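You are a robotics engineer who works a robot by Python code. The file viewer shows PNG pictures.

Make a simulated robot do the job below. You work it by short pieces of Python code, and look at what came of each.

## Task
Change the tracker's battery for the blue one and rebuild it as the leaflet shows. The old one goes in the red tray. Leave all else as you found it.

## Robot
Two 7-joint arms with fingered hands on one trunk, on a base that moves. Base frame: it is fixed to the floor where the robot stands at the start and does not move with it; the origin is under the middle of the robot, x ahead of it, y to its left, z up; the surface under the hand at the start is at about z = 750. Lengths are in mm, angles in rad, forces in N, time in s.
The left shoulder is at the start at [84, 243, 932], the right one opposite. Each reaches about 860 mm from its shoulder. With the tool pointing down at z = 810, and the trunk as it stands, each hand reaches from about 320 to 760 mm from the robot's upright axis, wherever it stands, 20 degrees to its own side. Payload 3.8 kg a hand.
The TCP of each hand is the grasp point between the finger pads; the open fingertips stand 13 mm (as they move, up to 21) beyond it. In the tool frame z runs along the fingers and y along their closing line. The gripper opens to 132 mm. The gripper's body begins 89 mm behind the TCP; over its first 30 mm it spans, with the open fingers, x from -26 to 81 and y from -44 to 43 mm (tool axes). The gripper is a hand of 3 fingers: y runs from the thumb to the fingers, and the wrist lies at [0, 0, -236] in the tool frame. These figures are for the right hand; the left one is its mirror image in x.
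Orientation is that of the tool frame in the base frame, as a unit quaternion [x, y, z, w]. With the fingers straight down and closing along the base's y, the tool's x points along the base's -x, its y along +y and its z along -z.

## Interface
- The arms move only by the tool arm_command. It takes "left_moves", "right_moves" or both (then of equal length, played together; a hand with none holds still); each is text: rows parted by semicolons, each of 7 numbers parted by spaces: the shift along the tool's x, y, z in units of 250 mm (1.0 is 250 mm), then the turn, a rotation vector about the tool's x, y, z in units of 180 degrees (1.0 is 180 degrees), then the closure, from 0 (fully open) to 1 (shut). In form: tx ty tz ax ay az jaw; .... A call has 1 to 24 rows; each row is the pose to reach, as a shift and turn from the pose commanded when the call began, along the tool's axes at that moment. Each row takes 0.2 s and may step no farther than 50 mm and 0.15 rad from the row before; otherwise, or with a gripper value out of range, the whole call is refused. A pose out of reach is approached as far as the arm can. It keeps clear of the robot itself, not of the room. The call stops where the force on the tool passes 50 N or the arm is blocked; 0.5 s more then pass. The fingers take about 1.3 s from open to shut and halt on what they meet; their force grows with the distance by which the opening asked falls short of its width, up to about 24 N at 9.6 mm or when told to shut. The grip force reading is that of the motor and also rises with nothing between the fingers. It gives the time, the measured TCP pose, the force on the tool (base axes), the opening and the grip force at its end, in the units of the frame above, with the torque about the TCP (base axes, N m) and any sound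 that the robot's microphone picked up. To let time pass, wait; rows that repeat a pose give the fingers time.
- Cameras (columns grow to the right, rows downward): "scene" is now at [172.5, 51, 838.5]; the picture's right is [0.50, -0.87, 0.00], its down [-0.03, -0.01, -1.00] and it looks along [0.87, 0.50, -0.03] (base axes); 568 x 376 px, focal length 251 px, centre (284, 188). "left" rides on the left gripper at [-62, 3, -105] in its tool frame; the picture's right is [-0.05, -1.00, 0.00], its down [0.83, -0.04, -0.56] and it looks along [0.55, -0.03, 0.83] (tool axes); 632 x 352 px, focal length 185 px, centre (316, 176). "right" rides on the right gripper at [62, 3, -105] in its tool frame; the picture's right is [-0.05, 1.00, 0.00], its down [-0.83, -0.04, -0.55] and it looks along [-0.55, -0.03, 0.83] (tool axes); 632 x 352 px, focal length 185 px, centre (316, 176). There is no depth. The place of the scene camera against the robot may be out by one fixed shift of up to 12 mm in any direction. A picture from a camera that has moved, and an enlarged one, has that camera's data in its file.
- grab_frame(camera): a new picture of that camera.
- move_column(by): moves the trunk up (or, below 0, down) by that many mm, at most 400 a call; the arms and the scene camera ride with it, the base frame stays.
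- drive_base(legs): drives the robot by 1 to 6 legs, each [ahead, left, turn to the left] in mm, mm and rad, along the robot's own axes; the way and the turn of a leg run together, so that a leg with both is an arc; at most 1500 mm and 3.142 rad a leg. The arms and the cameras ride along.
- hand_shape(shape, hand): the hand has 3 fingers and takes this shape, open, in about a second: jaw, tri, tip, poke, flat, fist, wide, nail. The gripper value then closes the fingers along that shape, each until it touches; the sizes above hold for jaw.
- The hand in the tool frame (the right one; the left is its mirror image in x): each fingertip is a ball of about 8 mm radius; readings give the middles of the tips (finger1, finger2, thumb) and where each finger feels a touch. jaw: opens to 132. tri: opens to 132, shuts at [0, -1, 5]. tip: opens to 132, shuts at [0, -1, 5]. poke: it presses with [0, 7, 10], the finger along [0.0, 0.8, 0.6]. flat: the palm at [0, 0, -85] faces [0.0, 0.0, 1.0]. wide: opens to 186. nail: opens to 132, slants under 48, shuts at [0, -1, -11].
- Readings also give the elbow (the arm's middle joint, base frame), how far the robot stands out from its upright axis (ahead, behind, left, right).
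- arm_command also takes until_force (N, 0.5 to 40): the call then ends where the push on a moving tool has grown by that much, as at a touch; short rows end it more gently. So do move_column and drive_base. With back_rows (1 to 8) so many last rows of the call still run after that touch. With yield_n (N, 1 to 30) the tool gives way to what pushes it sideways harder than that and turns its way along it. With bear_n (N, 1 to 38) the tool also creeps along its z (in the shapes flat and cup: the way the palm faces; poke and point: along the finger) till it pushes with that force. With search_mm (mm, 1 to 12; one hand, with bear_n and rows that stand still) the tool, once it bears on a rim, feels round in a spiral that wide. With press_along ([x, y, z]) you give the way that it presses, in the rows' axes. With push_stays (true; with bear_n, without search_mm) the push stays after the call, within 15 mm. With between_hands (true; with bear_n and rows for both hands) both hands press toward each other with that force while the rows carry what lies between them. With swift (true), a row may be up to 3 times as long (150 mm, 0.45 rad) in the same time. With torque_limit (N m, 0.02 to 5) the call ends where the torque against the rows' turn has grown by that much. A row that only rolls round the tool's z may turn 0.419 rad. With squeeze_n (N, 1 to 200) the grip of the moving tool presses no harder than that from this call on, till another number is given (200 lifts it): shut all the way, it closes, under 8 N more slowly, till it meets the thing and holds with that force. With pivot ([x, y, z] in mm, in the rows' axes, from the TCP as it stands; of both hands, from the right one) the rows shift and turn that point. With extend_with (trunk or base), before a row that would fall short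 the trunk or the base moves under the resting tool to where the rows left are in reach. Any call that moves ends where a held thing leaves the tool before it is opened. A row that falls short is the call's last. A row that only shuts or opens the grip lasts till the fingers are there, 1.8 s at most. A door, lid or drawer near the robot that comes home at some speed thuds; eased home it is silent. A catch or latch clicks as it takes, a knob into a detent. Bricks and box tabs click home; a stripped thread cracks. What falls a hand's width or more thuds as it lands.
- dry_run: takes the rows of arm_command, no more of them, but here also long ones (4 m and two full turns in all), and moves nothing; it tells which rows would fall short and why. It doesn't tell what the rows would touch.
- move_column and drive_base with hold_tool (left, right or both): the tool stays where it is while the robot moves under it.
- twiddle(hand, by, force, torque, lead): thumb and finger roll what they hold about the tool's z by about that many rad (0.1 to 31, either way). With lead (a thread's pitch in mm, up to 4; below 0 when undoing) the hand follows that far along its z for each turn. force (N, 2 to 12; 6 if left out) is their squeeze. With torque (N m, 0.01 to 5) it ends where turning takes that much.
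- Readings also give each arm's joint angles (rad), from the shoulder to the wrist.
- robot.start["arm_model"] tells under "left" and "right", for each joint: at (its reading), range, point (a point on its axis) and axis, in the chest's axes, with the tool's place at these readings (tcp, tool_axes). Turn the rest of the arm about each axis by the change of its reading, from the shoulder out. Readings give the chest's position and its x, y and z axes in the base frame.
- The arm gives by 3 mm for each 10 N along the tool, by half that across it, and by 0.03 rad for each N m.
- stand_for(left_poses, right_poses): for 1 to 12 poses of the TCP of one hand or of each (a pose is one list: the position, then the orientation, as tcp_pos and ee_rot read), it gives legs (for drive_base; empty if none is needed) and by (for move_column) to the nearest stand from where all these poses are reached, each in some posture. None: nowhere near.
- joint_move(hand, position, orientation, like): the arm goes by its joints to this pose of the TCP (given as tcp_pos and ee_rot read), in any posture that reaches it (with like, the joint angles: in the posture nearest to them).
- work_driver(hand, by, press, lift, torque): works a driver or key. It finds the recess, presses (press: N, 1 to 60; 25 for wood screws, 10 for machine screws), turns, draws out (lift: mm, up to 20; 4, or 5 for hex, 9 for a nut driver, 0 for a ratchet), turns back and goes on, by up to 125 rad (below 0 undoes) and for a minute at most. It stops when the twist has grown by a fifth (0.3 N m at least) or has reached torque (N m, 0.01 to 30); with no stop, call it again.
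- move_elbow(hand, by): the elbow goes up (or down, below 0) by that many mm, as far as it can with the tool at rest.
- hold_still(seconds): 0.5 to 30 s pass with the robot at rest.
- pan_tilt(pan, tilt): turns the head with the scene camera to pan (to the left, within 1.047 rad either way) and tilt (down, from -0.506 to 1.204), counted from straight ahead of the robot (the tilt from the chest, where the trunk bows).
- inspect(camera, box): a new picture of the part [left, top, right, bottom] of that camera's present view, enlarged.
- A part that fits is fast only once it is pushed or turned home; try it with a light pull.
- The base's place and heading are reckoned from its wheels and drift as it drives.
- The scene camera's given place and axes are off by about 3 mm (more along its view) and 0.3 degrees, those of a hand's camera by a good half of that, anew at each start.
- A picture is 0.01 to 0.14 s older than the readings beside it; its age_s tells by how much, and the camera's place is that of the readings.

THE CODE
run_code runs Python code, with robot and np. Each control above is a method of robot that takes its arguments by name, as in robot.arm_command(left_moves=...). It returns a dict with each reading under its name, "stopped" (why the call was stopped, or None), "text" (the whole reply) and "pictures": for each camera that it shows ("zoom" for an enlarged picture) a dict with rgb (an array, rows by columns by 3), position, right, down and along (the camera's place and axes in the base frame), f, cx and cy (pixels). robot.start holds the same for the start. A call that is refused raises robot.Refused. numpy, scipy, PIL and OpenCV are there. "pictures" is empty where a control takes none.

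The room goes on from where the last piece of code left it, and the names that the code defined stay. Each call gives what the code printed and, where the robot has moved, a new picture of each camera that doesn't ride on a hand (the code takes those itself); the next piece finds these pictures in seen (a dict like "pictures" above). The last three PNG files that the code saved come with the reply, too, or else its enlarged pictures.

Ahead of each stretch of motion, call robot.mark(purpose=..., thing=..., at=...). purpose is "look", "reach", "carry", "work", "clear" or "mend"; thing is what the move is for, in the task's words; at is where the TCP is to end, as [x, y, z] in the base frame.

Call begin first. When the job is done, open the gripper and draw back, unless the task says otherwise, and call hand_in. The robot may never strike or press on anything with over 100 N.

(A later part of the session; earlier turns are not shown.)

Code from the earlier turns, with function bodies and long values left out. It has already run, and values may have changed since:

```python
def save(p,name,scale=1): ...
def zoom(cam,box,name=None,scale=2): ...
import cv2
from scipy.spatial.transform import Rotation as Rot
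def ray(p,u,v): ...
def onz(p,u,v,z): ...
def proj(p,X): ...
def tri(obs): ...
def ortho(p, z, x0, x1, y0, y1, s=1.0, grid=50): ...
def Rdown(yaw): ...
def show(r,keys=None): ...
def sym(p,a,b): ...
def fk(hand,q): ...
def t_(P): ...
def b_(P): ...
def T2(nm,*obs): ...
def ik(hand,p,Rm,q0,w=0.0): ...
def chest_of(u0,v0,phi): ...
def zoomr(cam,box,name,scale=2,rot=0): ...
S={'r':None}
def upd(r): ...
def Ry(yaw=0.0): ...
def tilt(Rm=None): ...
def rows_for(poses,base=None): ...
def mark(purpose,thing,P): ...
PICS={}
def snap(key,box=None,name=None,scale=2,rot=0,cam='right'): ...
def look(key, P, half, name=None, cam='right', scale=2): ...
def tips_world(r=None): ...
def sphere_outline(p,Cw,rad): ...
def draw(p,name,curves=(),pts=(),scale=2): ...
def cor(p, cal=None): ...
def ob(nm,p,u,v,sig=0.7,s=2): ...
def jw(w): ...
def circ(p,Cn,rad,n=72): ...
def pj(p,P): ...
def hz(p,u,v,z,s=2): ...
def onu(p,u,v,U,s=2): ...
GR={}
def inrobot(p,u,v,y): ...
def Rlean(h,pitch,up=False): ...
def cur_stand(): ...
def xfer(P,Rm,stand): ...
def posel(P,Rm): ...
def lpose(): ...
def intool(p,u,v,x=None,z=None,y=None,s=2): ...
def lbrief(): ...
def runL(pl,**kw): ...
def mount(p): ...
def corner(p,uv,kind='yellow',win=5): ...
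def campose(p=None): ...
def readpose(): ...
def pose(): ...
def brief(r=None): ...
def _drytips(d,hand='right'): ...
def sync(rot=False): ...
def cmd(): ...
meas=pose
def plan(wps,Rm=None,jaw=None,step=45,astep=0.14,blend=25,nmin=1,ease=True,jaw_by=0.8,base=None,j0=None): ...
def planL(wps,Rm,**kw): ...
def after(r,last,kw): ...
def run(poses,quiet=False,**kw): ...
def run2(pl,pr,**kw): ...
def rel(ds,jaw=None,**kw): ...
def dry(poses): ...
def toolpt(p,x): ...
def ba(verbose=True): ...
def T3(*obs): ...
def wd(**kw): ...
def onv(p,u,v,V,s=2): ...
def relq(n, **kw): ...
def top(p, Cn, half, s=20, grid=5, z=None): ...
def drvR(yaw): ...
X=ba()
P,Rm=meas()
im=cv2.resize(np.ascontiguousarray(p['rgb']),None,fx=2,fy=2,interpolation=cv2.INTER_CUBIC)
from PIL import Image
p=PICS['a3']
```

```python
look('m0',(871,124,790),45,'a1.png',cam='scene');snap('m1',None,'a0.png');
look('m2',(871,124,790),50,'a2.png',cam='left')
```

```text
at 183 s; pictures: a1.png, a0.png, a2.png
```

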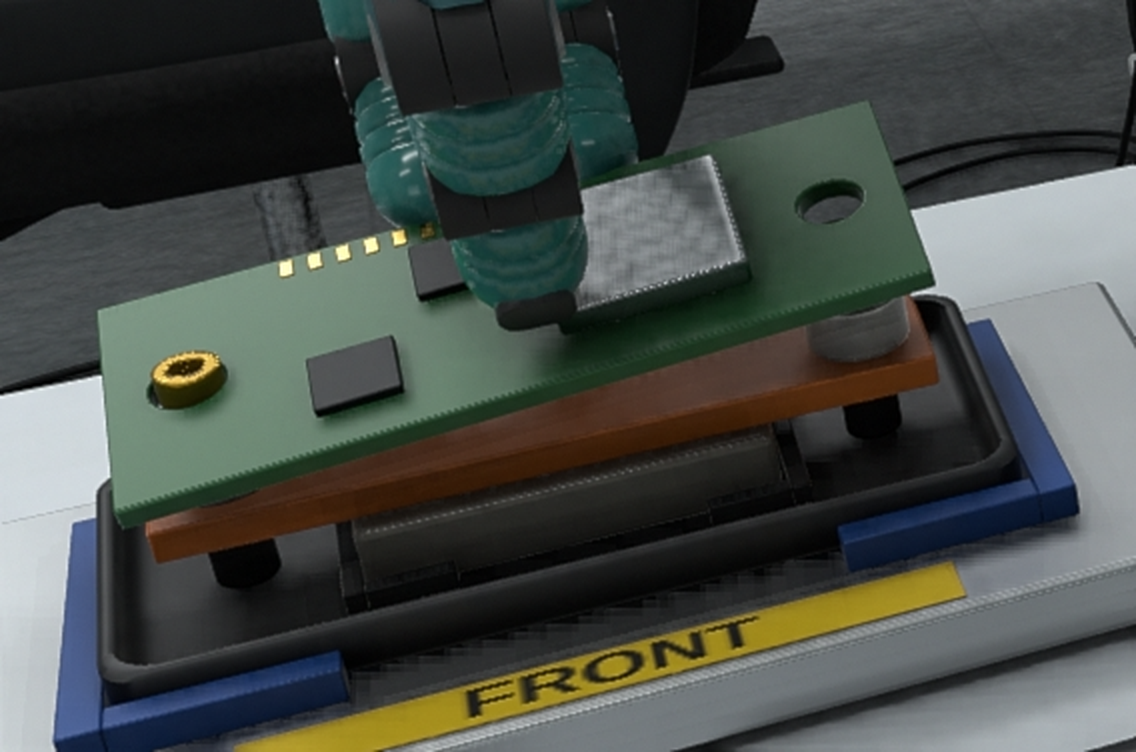

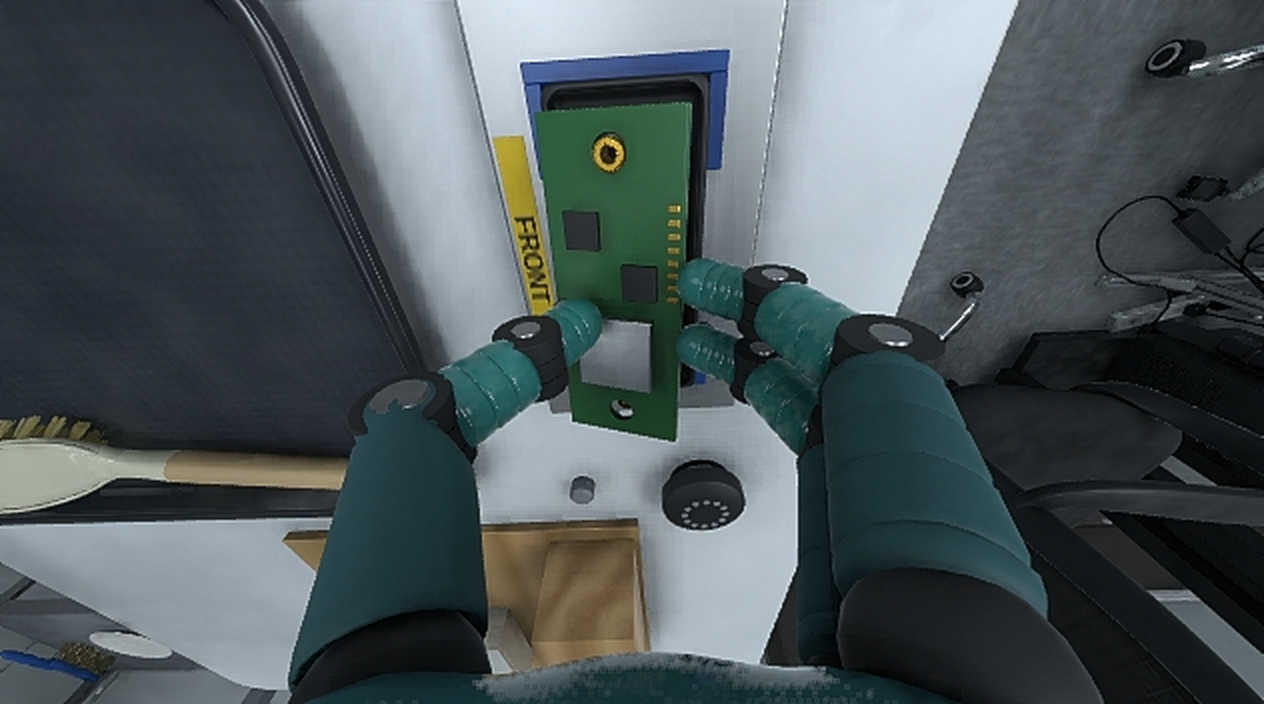

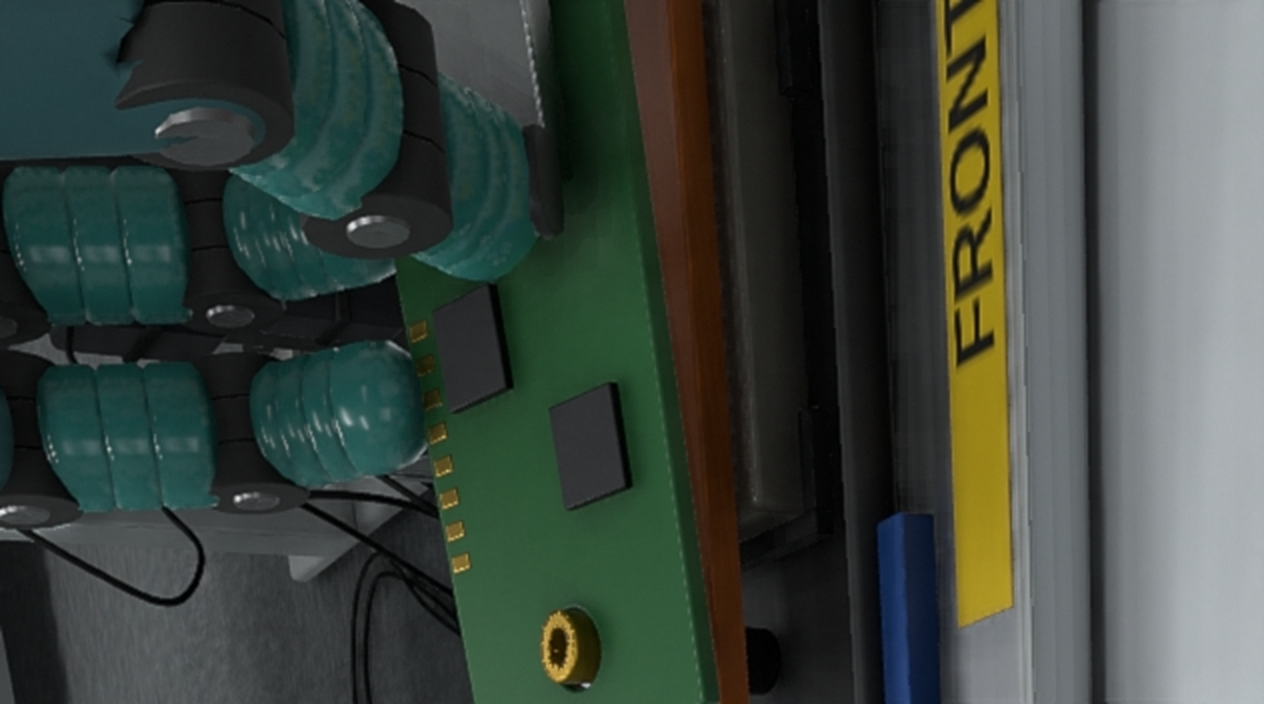

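```python
s,h=PICS['m0'],PICS['m1']
Q={}
for k,a,b in [('BL',(98,309),(691,101)),('FL',(115,512),(537,112)),('FR',(931,270),(572,421)),('BR',(868,100),(677,439)),('postL',(187,367),(608,152)),('holeR',(830,201),(621,409))]:
    Q[k],e=T3((s,*a),(h,*b));print(k,Q[k].round(2),np.round(e,2))
ex=(Q['BL']+Q['BR']-Q['FL']-Q['FR'])/2;ey=(Q['BL']+Q['FL']-Q['BR']-Q['FR'])/2
print(np.linalg.norm(ex),np.linalg.norm(ey),'roll',np.degrees(np.arctan2(ex[2],ex[0])),'pitch',np.degrees(np.arctan2(-ey[2],ey[1])),'yaw',np.degrees(np.arctan2(-ey[0],ey[1])))
print(robot.start['arm_model']['right'])
look('m3',(866,80,810),22,'a0.png');look('m4',(866,80,800),20,'a1.png',cam='scene');look('m5',(866,170,800),20,'a2.png',cam='scene')
```

```text
BL [888.73 182.15 812.08] [0.25 0.25]
FL [844.85 181.36 798.17] [0.3 0.3]
FR [841.95  67.72 811.45] [0.47 0.47]
BR [886.63  68.66 824.8 ] [0.35 0.35]
postL [865.87 170.73 809.38] [0. 0.]
holeR [864.32  78.93 817.11] [0.35 0.35]
46.338366311991535 114.33484158615842 roll 17.10930991511487 pitch 6.531334904912802 yaw -1.2628173511429739
{'at': [2.40489, 0.53494, -0.95958, 1.39679, 1.7476, -2.0101, -0.09372], 'range': [[-1.15192, 2.96706], [-0.40143, 2.56563], [-2.56563, 2.56563], [0.03491, 2.51327], [-2.86234, 2.86234], [-2.00713, 2.00713], [-3.00197, 3.00197]], 'point': [[20.0, -173.9, 0.0], [33.7, -232.4, 33.9], [96.9, -233.3, 107.1], [235.6, -208.4, 285.9], [239.1, -127.6, 344.2], [202.8, 54.8, 424.1], [235.0, 54.8, 379.5]], 'axis': [[0.0, -0.9553, 0.2955], [0.7407, -0.1985, -0.6418], [0.6534, -0.0096, 0.757], [-0.6963, -0.3998, 0.596], [-0.1793, 0.901, 0.395], [0.8066, -0.0952, 0.5834], [0.5861, -0.0001, -0.8103]], 'slides': [False, False, False, False, False, False, False], 'tcp': [341.3, 54.8, 232.6], 'tool_axes': [[-0.8103, 0.0017, -0.5861], [0.0014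, 1.0, 0.0009], [0.5861, -0.0001, -0.8103]]}
at 183 s; pictures: a0.png, a1.png, a2.png
```

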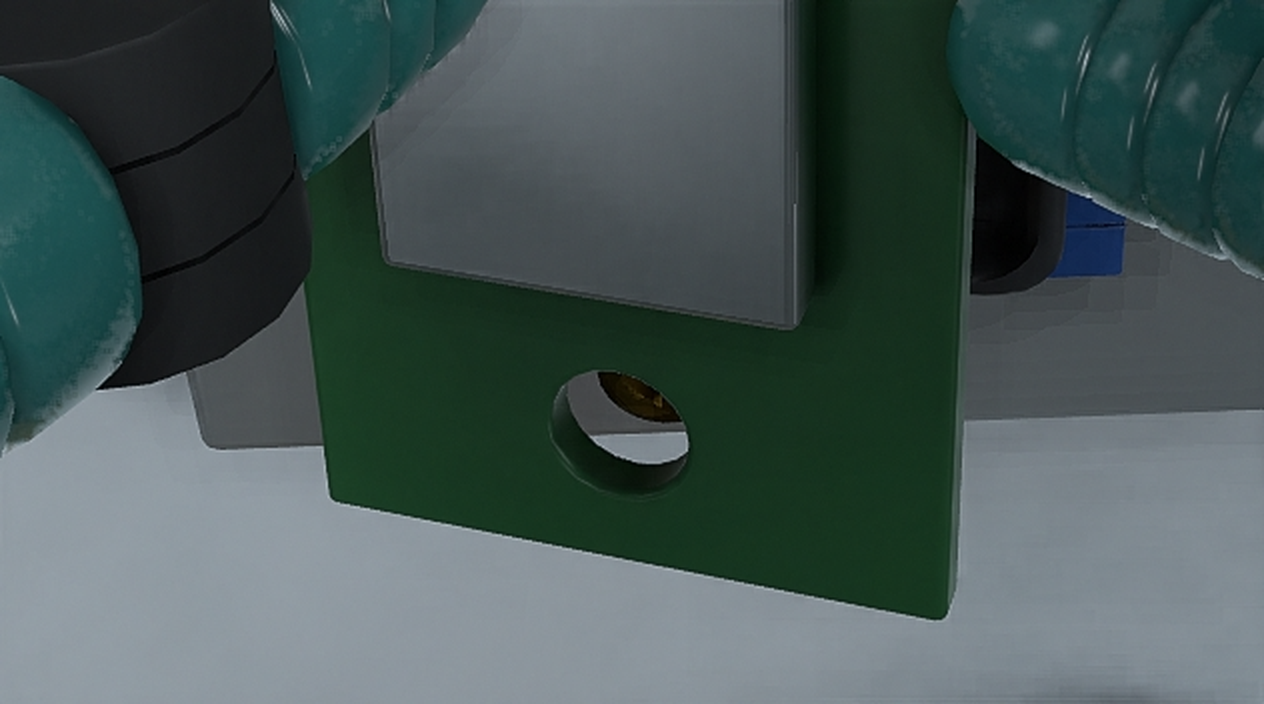

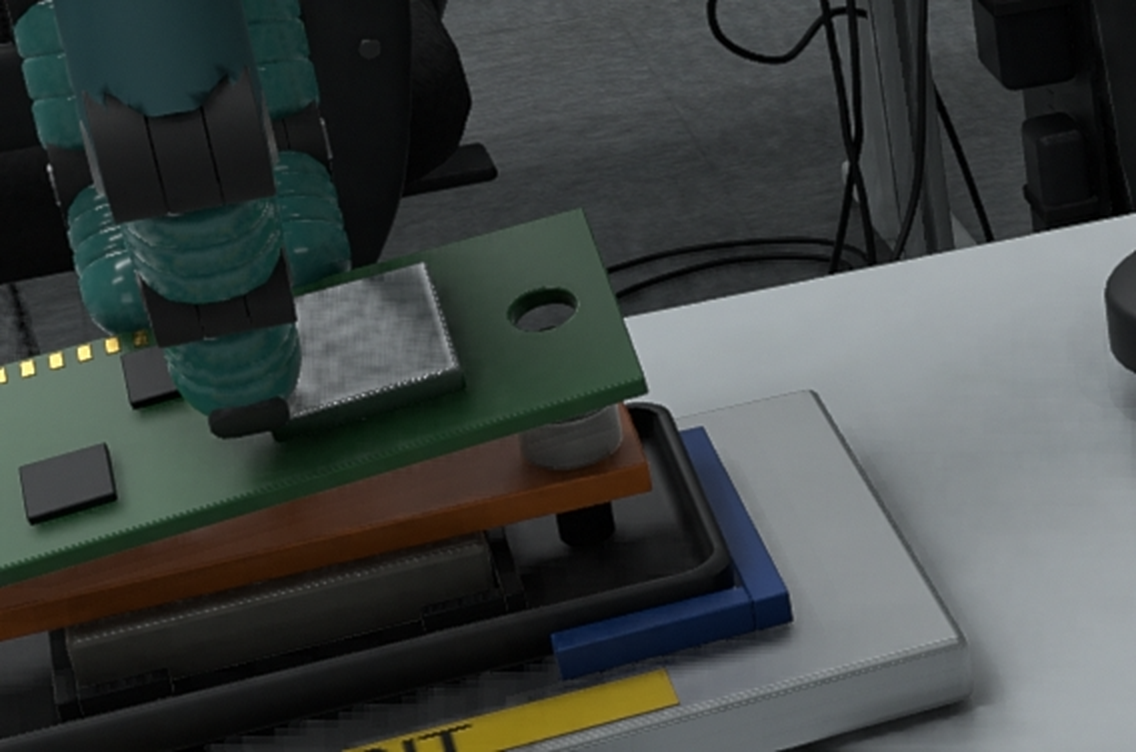

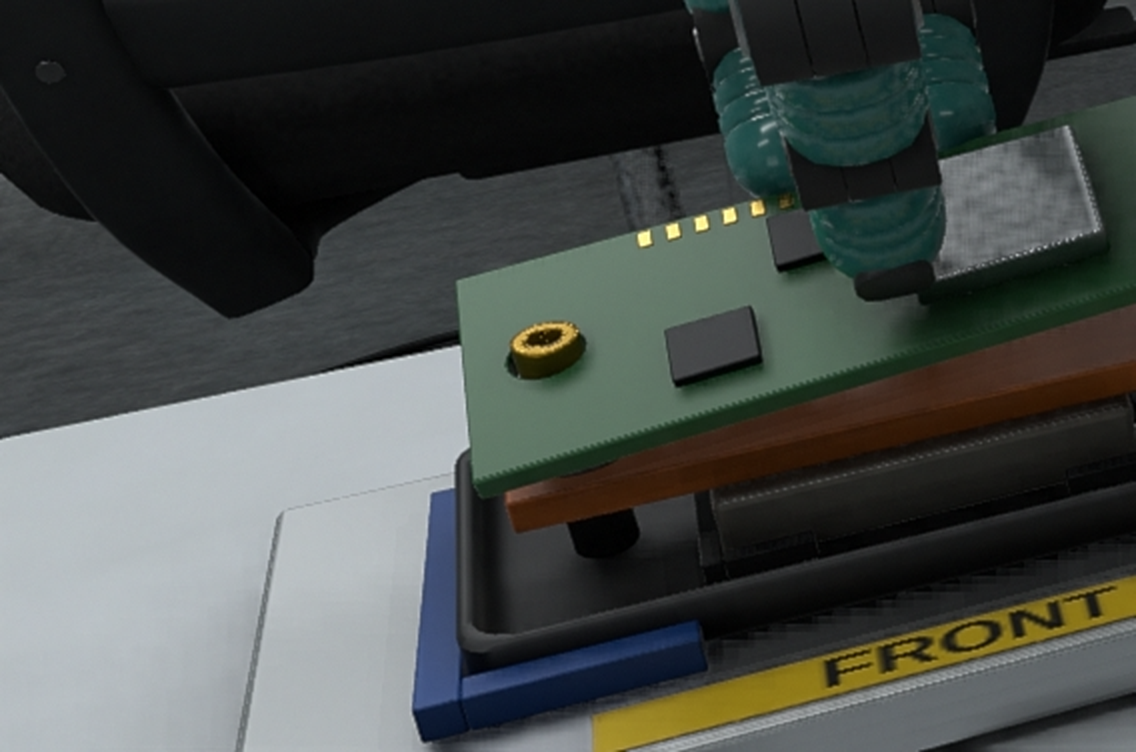

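```python
C=(Q['BL']+Q['BR']+Q['FL']+Q['FR'])/4
eyu=ey/np.linalg.norm(ey);exu=ex-eyu*(ex@eyu);exu/=np.linalg.norm(exu)
Rp=Rot.from_matrix(np.array([exu,eyu,np.cross(exu,eyu)]).T)
HL=C+46.34*eyu-1.4*Rp.apply([0,0,1]);print('holeL mid',HL,'holeR',C-46.34*eyu)
P0,Rh0=cmd()
def hand_for(Hn,Rn):
    D=Rn*Rp.inv();return Hn+D.apply(P0-HL),D*Rh0
piv=np.array([842,124,764.]);D1=Rot.from_rotvec([0,np.radians(6.0),0])
H1=piv+D1.apply(HL-piv);print('after base flat',H1,piv+D1.apply(Q['postL']-piv))
H1=np.array([870.22,170.61,H1[2]])
Rlev=Rot.from_euler('z',0.0099)*Rot.from_euler('x',-np.radians(6.5))
print(Rlev.apply([0,1,0]),eyu)
from scipy.spatial.transform import Slerp
sl=Slerp([0,1],Rot.concatenate([Rp,Rlev]))
PL=[]
for f in [0.06,0.15,0.26,0.37,0.5,0.63,0.76,0.88,0.96,1]:
    g=min(1,f/0.4);Hn=HL+(H1-HL)*g;pp,rr=hand_for(Hn,sl(f));PL.append((pp,rr,1.0));print(f,pp.round(1))
dry(PL)
pp,rr=hand_for(np.array([870.22,170.61,797.6]),Rot.from_euler('z',0.0099));print(pp);dry(PL+[(pp,rr,1.0)])
look('m6',(835,-387,765),45,'a1.png',cam='scene')
```

```text
holeL mid [866.97 170.84 805.03] holeR [864.53  78.94 816.89]
after base flat [871.12 170.84 802.19] [870.48 170.73 806.64]
[-0.01  0.99 -0.11] [ 0.02  0.99 -0.11]
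0.06 [872.  123.5 824.8]
0.15 [873.3 123.4 824. ]
0.26 [874.8 123.3 823. ]
0.37 [876.3 123.3 822.1]
0.5 [877.3 123.2 821.6]
0.63 [878.1 123.2 821.3]
0.76 [878.8 123.2 820.9]
0.88 [879.4 123.2 820.6]
0.96 [879.9 123.2 820.4]
1 [880.1 123.2 820.2]
10 right hand would fall short: row 7, 8, 9, 10 (row 7: the arm is stretched; short by 3.0 mm and 0.052 rad; the last pose is in reach with the trunk moved by -100.0 mm; with extend_with the robot looks for a place from which the rows are in reach)
[880.08 121.47 810.15]
11 right hand would fall short: row 7, 8, 9, 10, 11 (row 7: the arm is stretched; short by 3.0 mm and 0.052 rad; the last pose is in reach with the trunk moved by -50.0 mm; with extend_with the robot looks for a place from which the rows are in reach)
at 183 s; pictures: scene, a1.png
```

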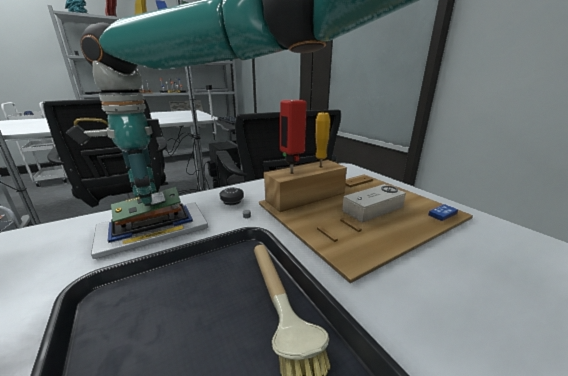

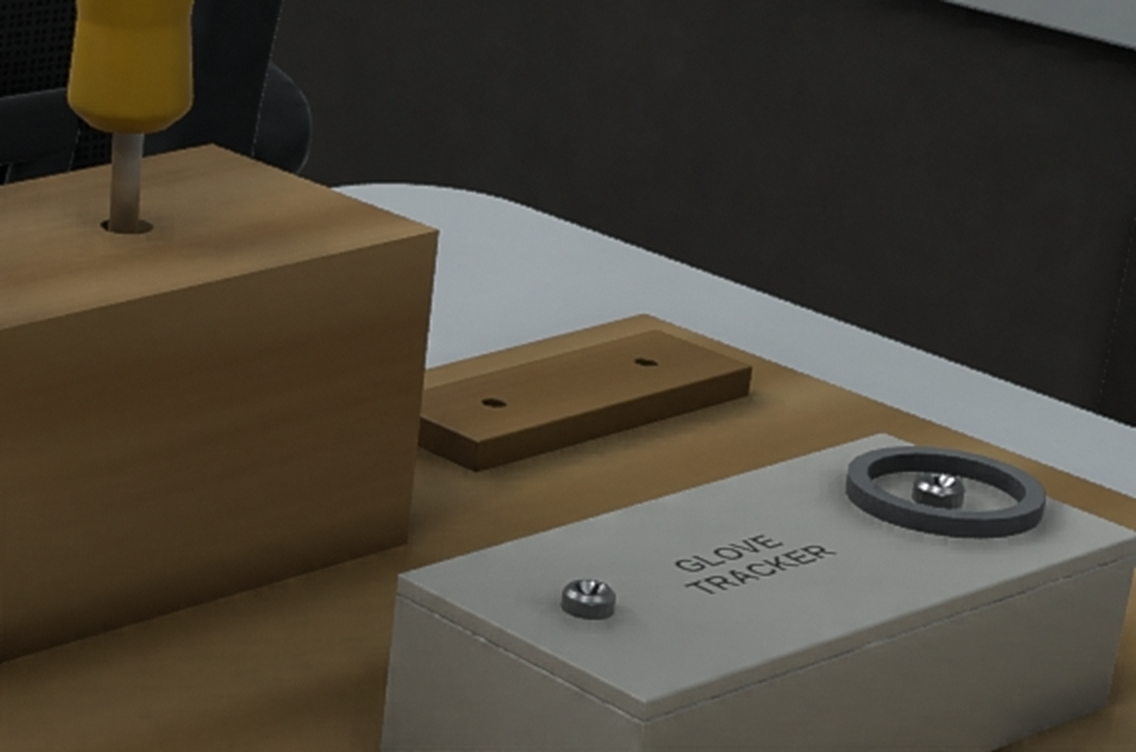

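```python
Rlev=Rot.from_euler('z',0.0099)*Rot.from_euler('x',-np.radians(6.5))*Rot.from_euler('y',-np.radians(7.3))
print(Rlev.apply([1,0,0]),exu)
sl=Slerp([0,1],Rot.concatenate([Rp,Rlev]))
PL=[]
for f in [0.06,0.16,0.28,0.41,0.55,0.69,0.82,0.93,1]:
    g=min(1,f/0.65);Hn=HL+(H1-HL)*g;pp,rr=hand_for(Hn,sl(f));PL.append((pp,rr,1.0))
dry(PL)
mark('mend','green circuit board',PL[-1][0])
r=run(PL,until_force=6)
look('m0',(871,124,790),45,'a1.png',cam='scene');snap('m1',None,'a0.png');look('m3',(868,80,810),22,'a2.png')
```

```text
[0.99 0.02 0.13] [0.96 0.01 0.29]
9 every row is in reach
t 185.3 P [878.12 122.2  821.29] (read [878.44 121.24 821.7 ] ) rot [  4. 166.  19.] F [ 1.2  0.8 -0.7] T [ 0.03 -0.06 -0.03] w 24.0 gf 8.3
    right_fingertips: [[11.8, 18.6, 5.2], [-12.5, 21.4, 3.9], [-0.6, -18.8, 3.2]]
    right_touch: [[13.9, 16.6, 13.4], [-12.2, 16.0, 9.5], [-4.9, -20.8, 14.7]]
    right_joint angles: [1.662, 0.496, -1.246, 0.213, 1.611, -1.567, 0.403]
    cmd [878.39 123.32 821.32] meas-cmd [-0.28 -1.12 -0.03]
at 185 s; pictures: scene, a1.png, a0.png, a2.png
```

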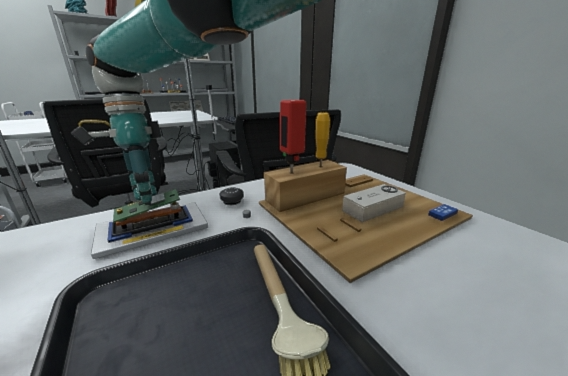

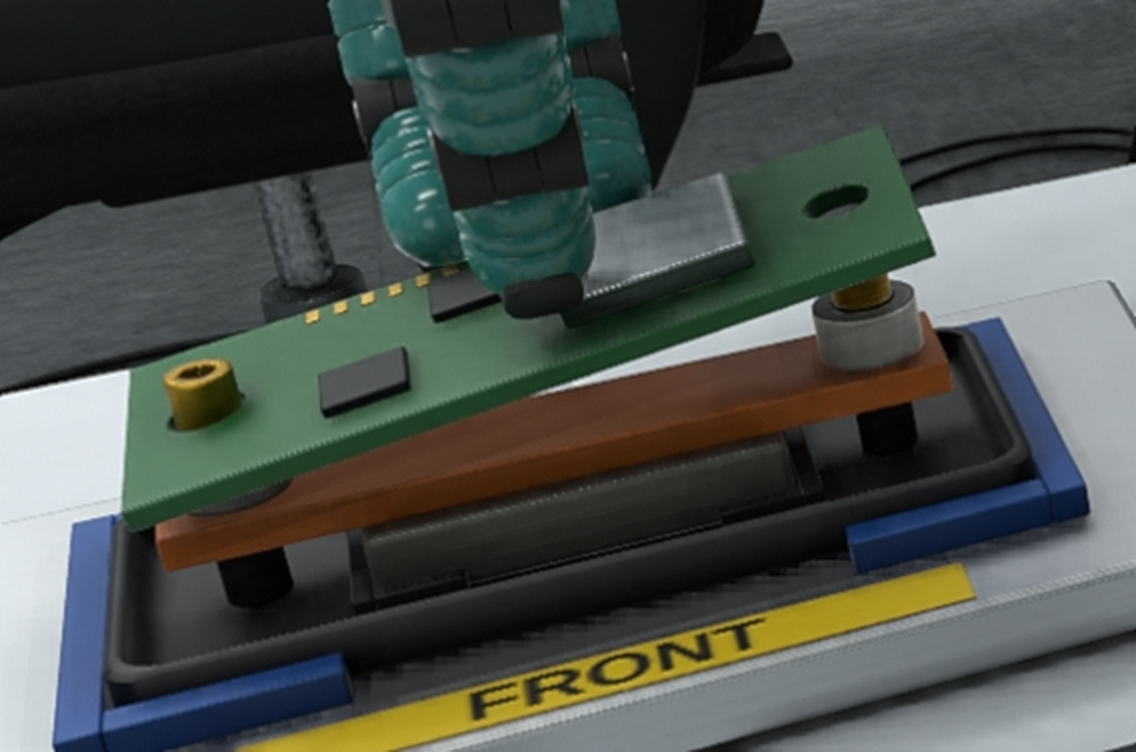

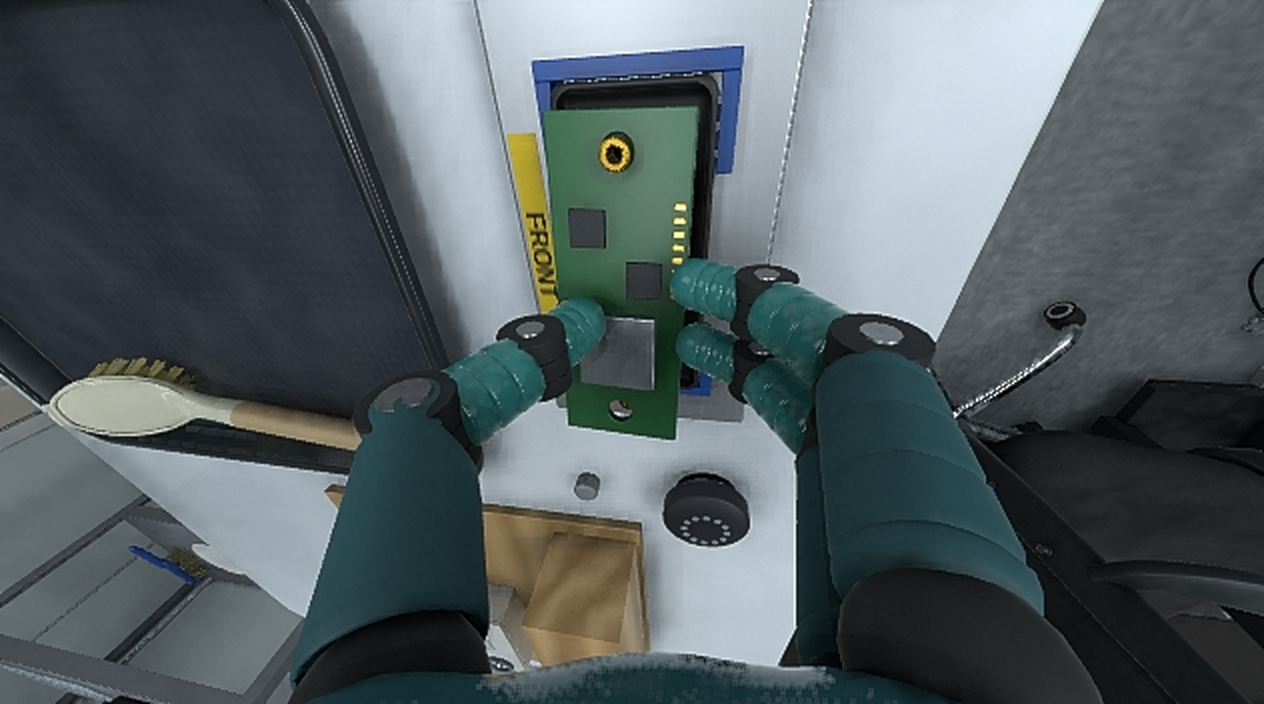

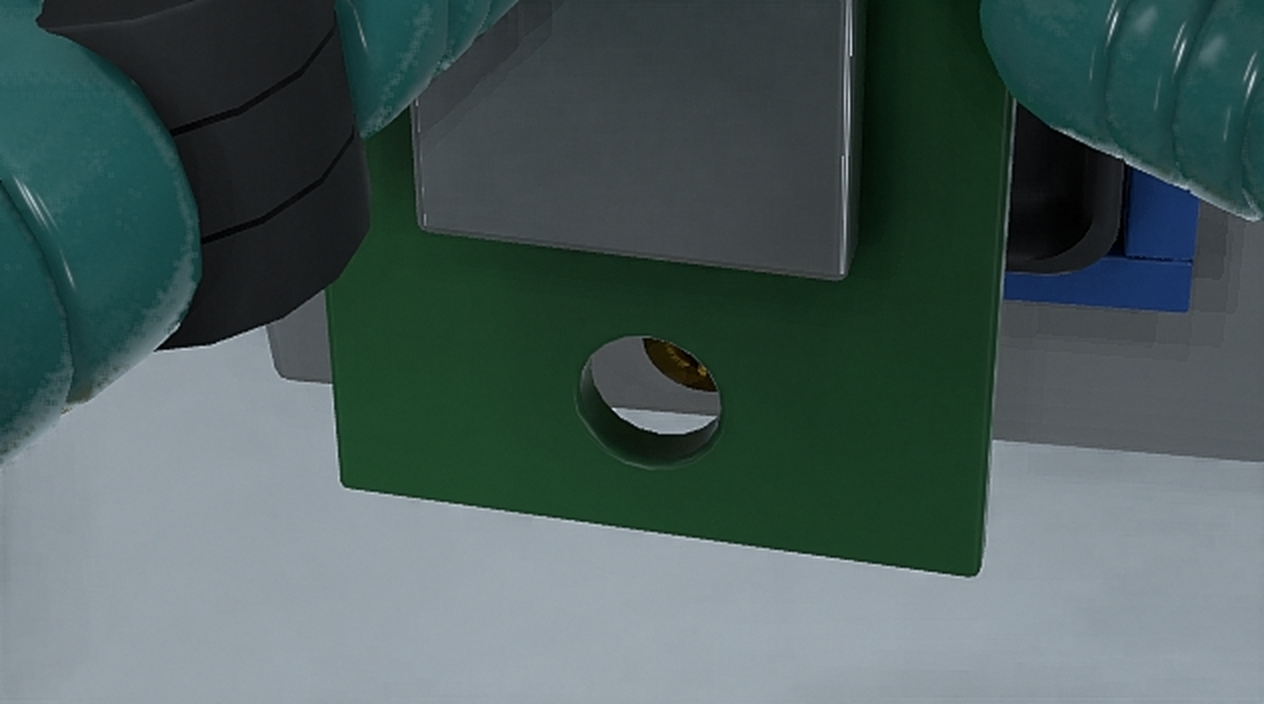

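```python
s,h=PICS['m0'],PICS['m1']
Q={}
for k,a,b in [('BL',(129,369),(699,108)),('FL',(124,515),(544,111)),('FR',(931,239),(568,423)),('BR',(881,126),(675,438)),('postL',(198,372),(615,154)),('holeR',(836,201),(620,409))]:
    Q[k],e=T3((s,*a),(h,*b));print(k,Q[k].round(2),np.round(e,2))
ex=(Q['BL']+Q['BR']-Q['FL']-Q['FR'])/2;ey=(Q['BL']+Q['FL']-Q['BR']-Q['FR'])/2
print(np.linalg.norm(ex),np.linalg.norm(ey),'roll',np.degrees(np.arctan2(ex[2],ex[0])),'pitch',np.degrees(np.arctan2(-ey[2],ey[1])),'yaw',np.degrees(np.arctan2(-ey[0],ey[1])))
m=PICS['m3'];print('holeR',T3((s,836,201),(m,649,402)))
print('postR top via hand cam',hz(m,700,349,806.5), pj(m,X['postR'])*2)
print('brFR',hz(s,1085,487,769.6),X['brFR'],'postL',onu(s,198,372,870.22))
print('postR v', onu(s,861,292,871.35))
print('brBR hand',hz(m,1191,262,769.6))
```

```text
BL [893.45 181.08 798.97] [0.38 0.38]
FL [847.34 181.15 796.22] [0.03 0.03]
FR [845.82  68.43 814.38] [0.21 0.21]
BR [891.99  68.6  816.83] [0.09 0.09]
postL [870.57 170.36 806.  ] [0.06 0.06]
holeR [869.19  79.32 814.23] [0.14 0.14]
46.21043758005747 114.03985792241457 roll 3.2238729708473675 pitch 9.086021514539993 yaw -0.7570981462497273
holeR (array([869.13,  78.99, 814.6 ]), [0.33, 0.33])
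postR top via hand cam [871.21  76.42 806.5 ] [701.23 333.29]
brFR [836.36  52.52 769.6 ] [836.41  52.22 770.  ] postL [870.22 170.26 806.16]
postR v [871.35  77.87 796.5 ]
brBR hand [907.74  58.07 769.6 ]
at 185 s; pictures: none, as the robot has not moved
```

```python
P0,Rh0=cmd();piv=np.array([870.4,170.8,797.5])
def about(D): return piv+D.apply(P0-piv),D*Rh0
PL=[]
for f in [0.15,0.45,0.8,1]:
    D=Rot.from_euler('z',0.024*f)*Rot.from_euler('x',np.radians(2.4)*f);pp,rr=about(D);PL.append((pp,rr,1.0))
print(piv+D.apply(Q['holeR']-piv));dry(PL)
r=run(PL,until_force=4)
look('m0',(871,124,790),45,'a1.png',cam='scene');snap('m1',None,'a0.png');look('m3',(870,80,808),22,'a2.png')
```

```text
[871.4   78.7  810.39]
4 every row is in reach
t 186.6 P [879.3  121.38 820.14] (read [879.15 121.4  820.4 ] ) rot [ 39. 162.  47.] F [-1.5  0.   0.4] T [0.01 0.08 0.  ] w 21.2 gf 8.1
    right_fingertips: [[11.7, 13.0, 2.6], [-12.0, 18.7, 5.5], [0.0, -16.4, 2.9]]
    right_touch: [-, [-12.5, 18.4, 14.2], [-5.0, -19.0, 13.9]]
    right_joint angles: [1.632, 0.534, -1.176, 0.283, 1.574, -1.555, 0.394]
    cmd [879.55 122.57 819.31] meas-cmd [-0.25 -1.19  0.82]
at 187 s; pictures: scene, a1.png, a0.png, a2.png
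```

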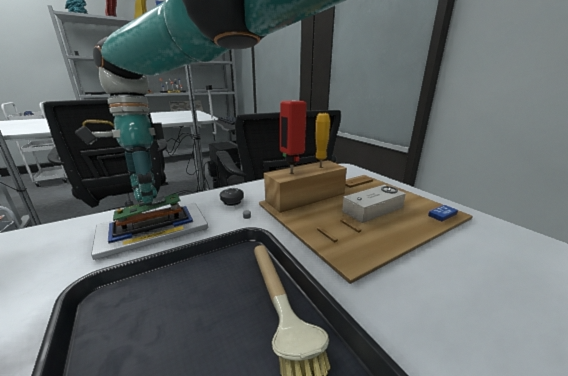

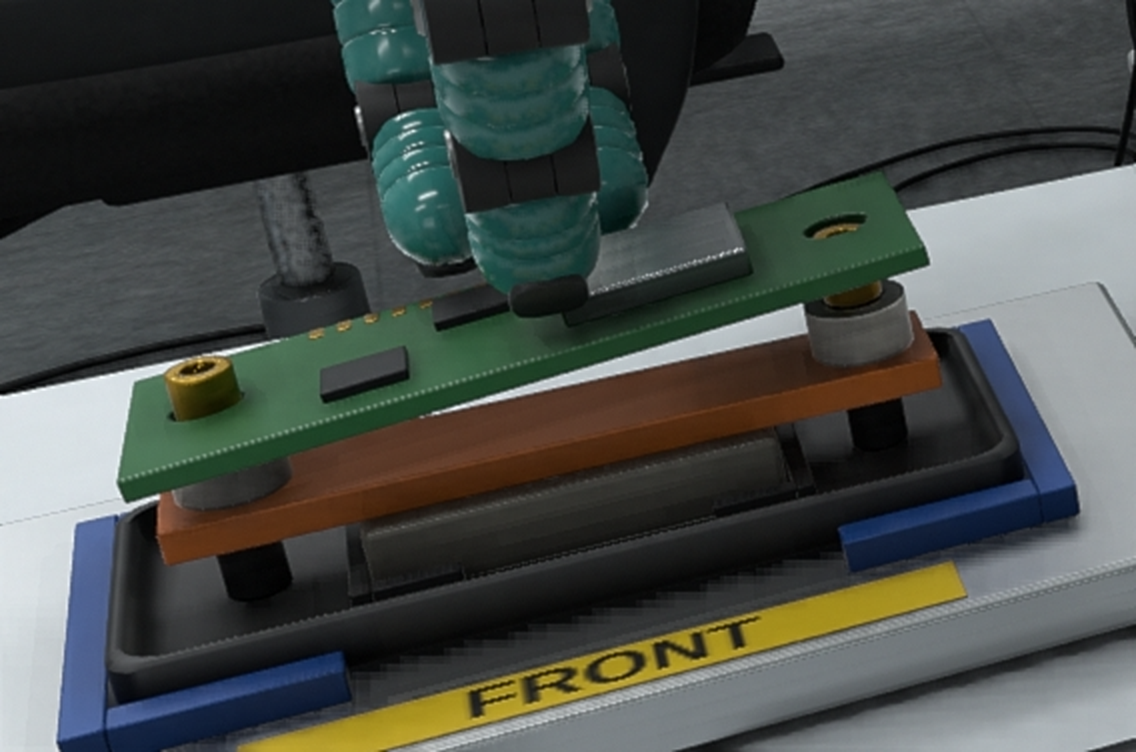

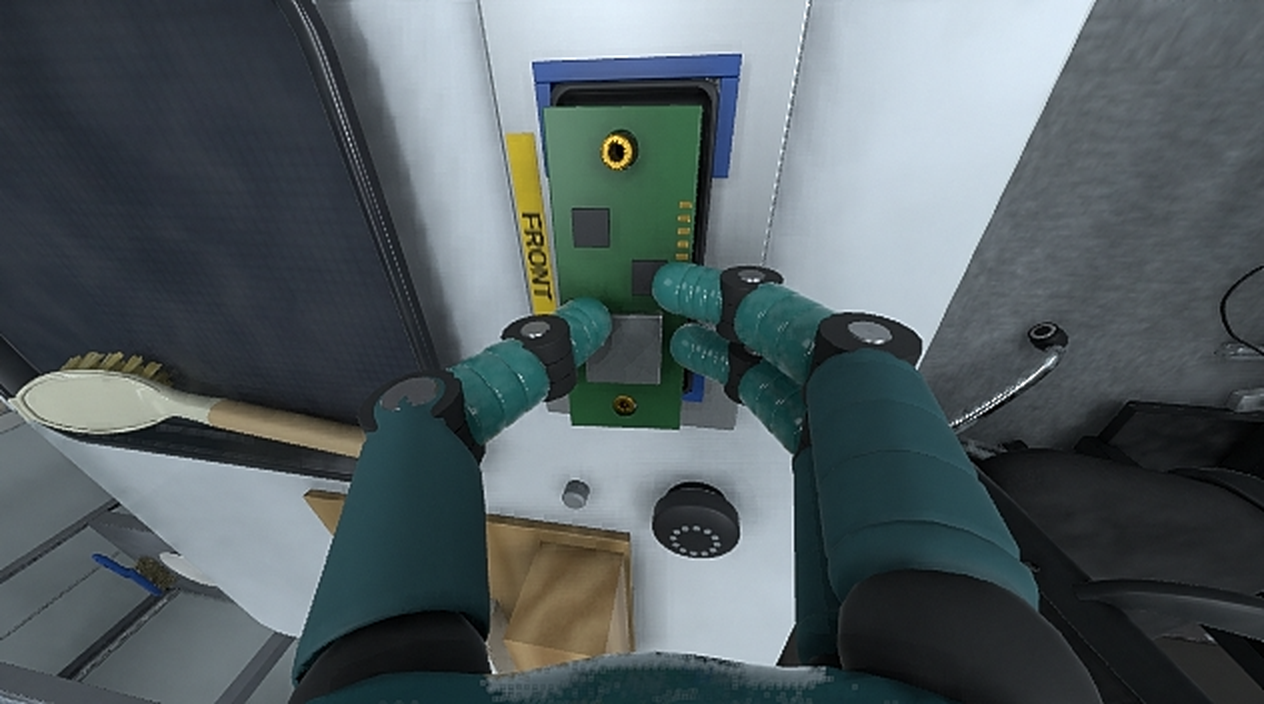

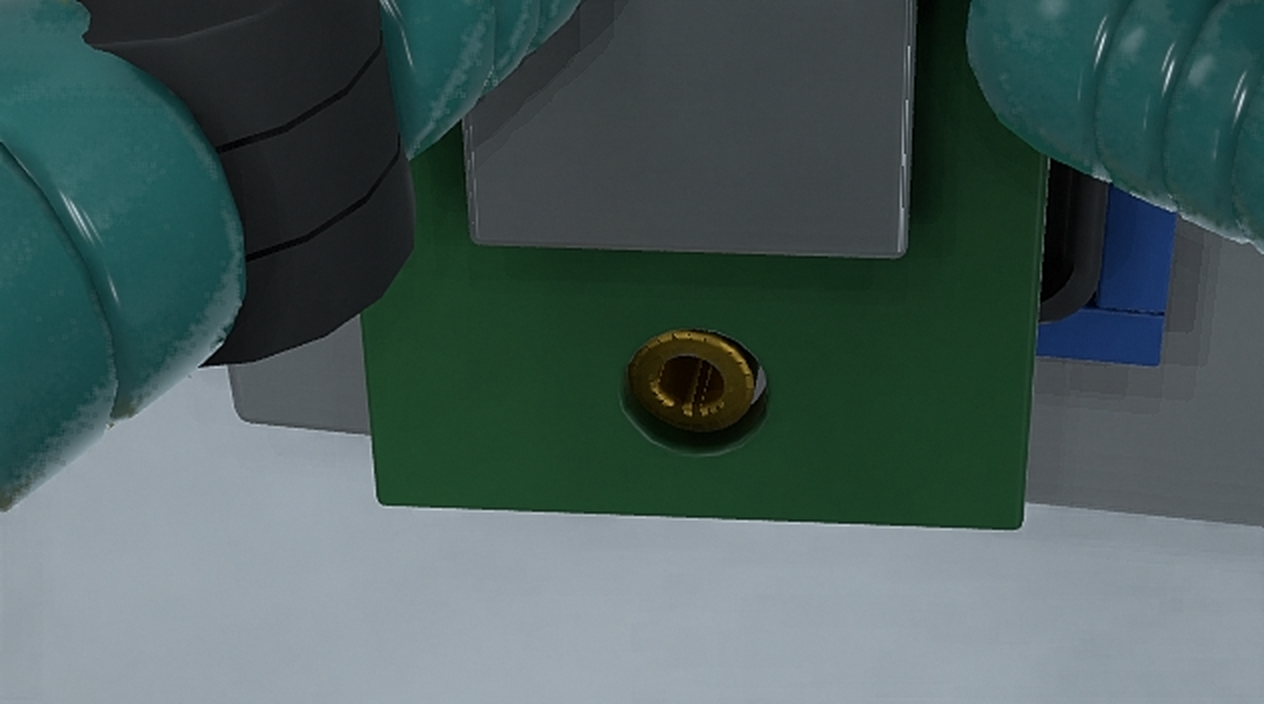

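```python
P0,Rh0=cmd();PL=[]
for f in [0.25,0.6,1]:
    D=Rot.from_euler('x',np.radians(3.0)*f);pp,rr=about(D);PL.append((pp+np.array([-0.5,0,0])*f,rr,1.0))
PL+=[(PL[-1][0],PL[-1][1],jw(58))]
r=run(PL)
look('m0',(871,124,790),45,'a1.png',cam='scene');snap('m1',None,'a0.png')
```

```text
t 188.3 P [877.19 120.39 818.38] (read [878.11 120.08 819.2 ] ) rot [ 96. 160.  52.] F [-0.3  0.3 -0.2] T [-0.01  0.01  0.02] w 57.0 gf 0.1
    right_fingertips: [[11.9, 35.8, 4.8], [-12.7, 36.8, 6.0], [0.3, -38.4, 4.0]]
    right_joint angles: [1.576, 0.639, -1.141, 0.478, 1.6, -1.527, 0.463]
    cmd [879.05 121.49 816.76] meas-cmd [-1.87 -1.1   1.63]
at 188 s; pictures: scene, a1.png, a0.png
```

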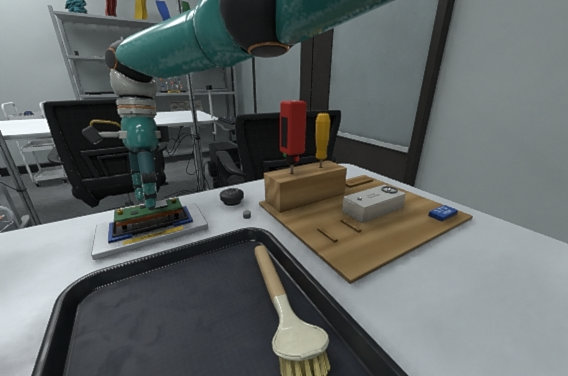

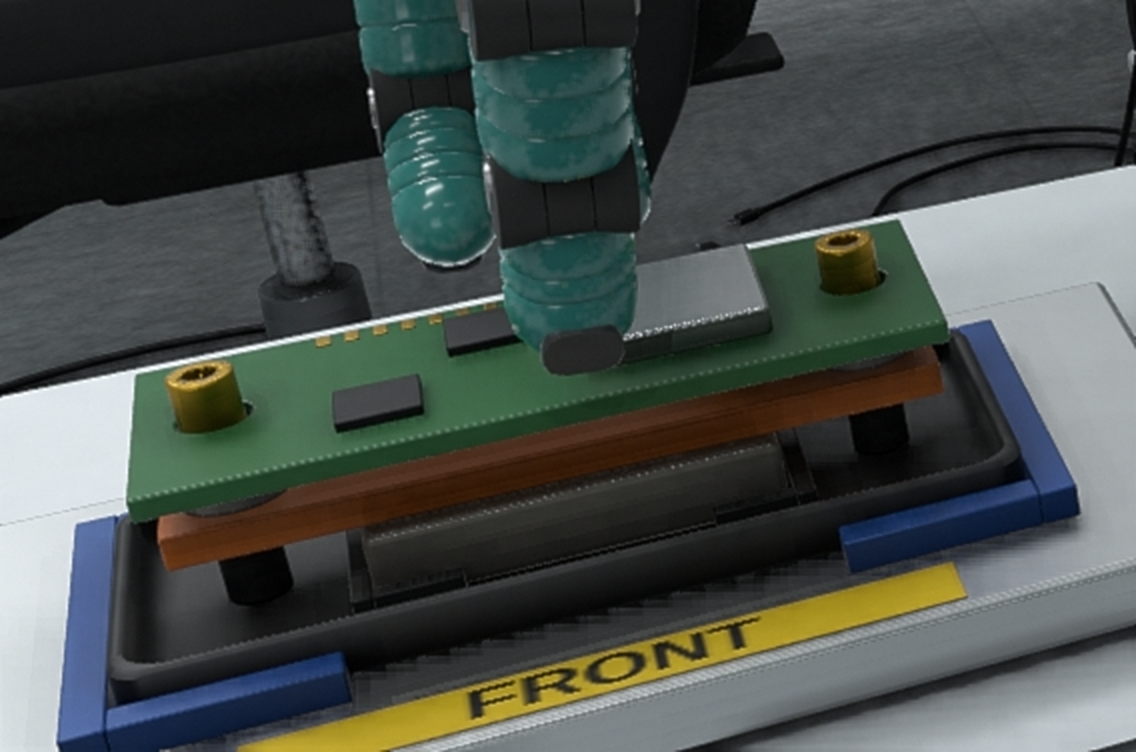

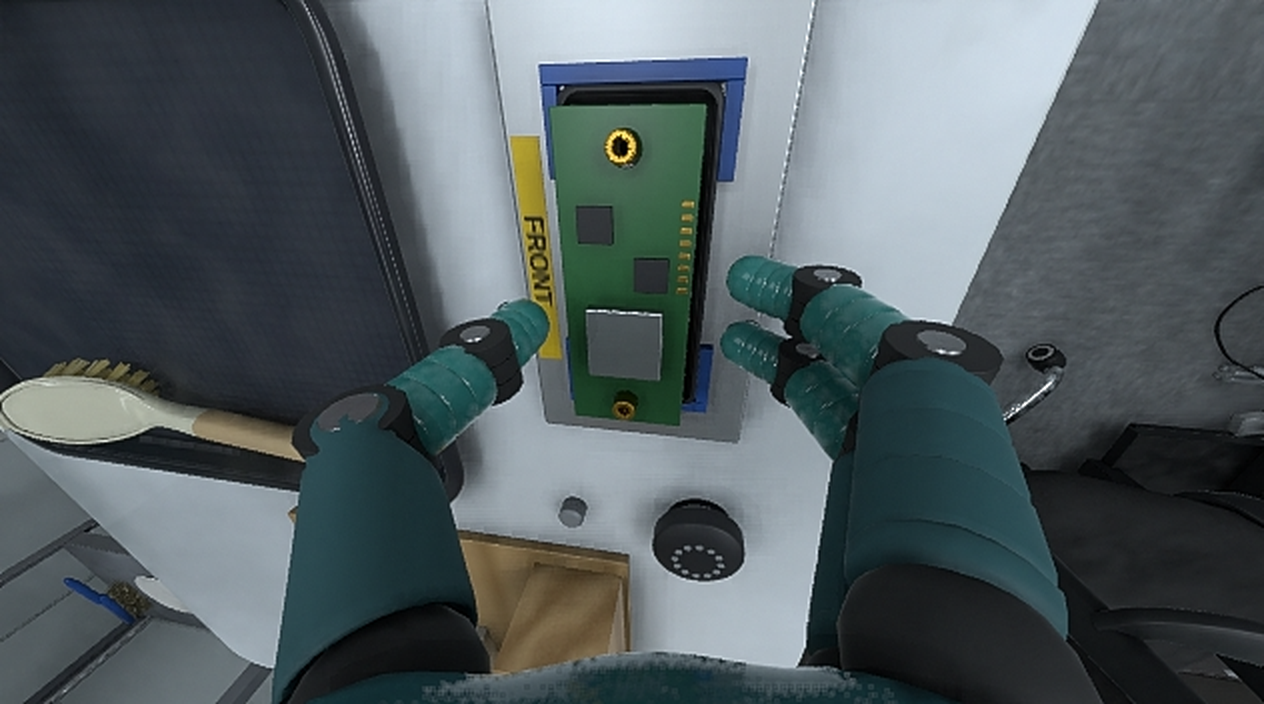

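```python
p=PICS['m6']
A=hz(p,476,472,759);B=hz(p,750,394,759);print(A,B,onu(p,476,444,A[0]),onu(p,751,367,B[0]))
zt=onu(p,476,444,A[0])[2];print(hz(p,655,331,zt),hz(p,493,403,zt),hz(p,646,362,zt),'board corner',hz(p,643,314,759))
print('block',hz(p,407,543,759))
s=PICS['m0']
for k,a,z in [('postL',(200,373),806.3),('postR',(846,241),806.5),('pcbFL',(126,502),798.6),('pcbFR',(947,323),798.6),('pcbBL',(135,375),798.6),('pcbBR',(899,220),798.6)]:
    print(k,onu(s,*a,X[k][0]),X[k])
```

```text
[ 821.2  -355.79  759.  ] [ 824.72 -448.37  759.  ] [ 821.2  -354.78  766.07] [ 824.72 -447.25  766.2 ]
[ 854.47 -446.45  766.07] [ 838.06 -376.23  766.07] [ 839.89 -427.98  766.07] board corner [ 878.61 -468.94  759.  ]
block [ 799.21 -314.86  759.  ]
postL [870.22 170.18 806.59] [870.22 170.61 806.33]
postR [871.35  77.55 806.66] [871.35  77.93 806.51]
pcbFL [847.37 180.75 798.64] [847.37 181.25 797.88]
pcbFR [848.43  66.53 798.67] [848.43  66.81 799.06]
pcbBL [893.21 181.14 798.48] [893.21 181.69 798.49]
pcbBR [894.4   66.8  798.67] [894.4   67.35 799.01]
at 188 s; pictures: none, as the robot has not moved
```

```python
RP=Ry(0.0105)
mark('mend','green circuit board',(871,123,802))
r=run(plan([(871.0,123.2,807),(871.0,123.2,802.0)],RP,jw(57),astep=0.06,blend=4))
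def tipsview(key='a1',name='a1.png',C=(871,124,790),half=45):
    p=look(key,C,half,cam='scene');P,Rm=meas()
    im=cv2.resize(np.ascontiguousarray(p['rgb']),None,fx=2,fy=2,interpolation=cv2.INTER_CUBIC)
    for tp,rr in zip(S['r']['right_fingertips'],[8,8,9]):
        c=P+Rm.apply(tp);uv=pj(p,c)*2;pc=cor(p);d=(b_(c)-pc['position'])@pc['along'];print(c.round(1))
        cv2.circle(im,tuple(int(x) for x in uv),int(rr*pc['f']/d*2),(255,255,0),1)
    Image.fromarray(im).save(name)
tipsview();snap('m1',None,'a0.png')
```

```text
t 189.8 P [869.09 124.11 802.89] (read [868.48 123.72 802.4 ] ) rot [ -2. -11.  11.] F [-0.4  0.7 -0.4] T [0.02 0.02 0.02] w 57.6 gf 0.0
    right_fingertips: [[11.8, 36.9, 6.0], [-12.7, 36.8, 6.0], [0.3, -38.4, 4.0]]
    right_joint angles: [1.532, 0.792, -1.251, 0.941, 1.491, -1.386, 0.833]
    cmd [871.  123.2 802. ] meas-cmd [-1.91  0.91  0.89]
[905.9 136.3 797.3]
[906.1 111.8 797.3]
[830.7 124.  798.5]
at 190 s; pictures: scene, a1.png, a0.png
```

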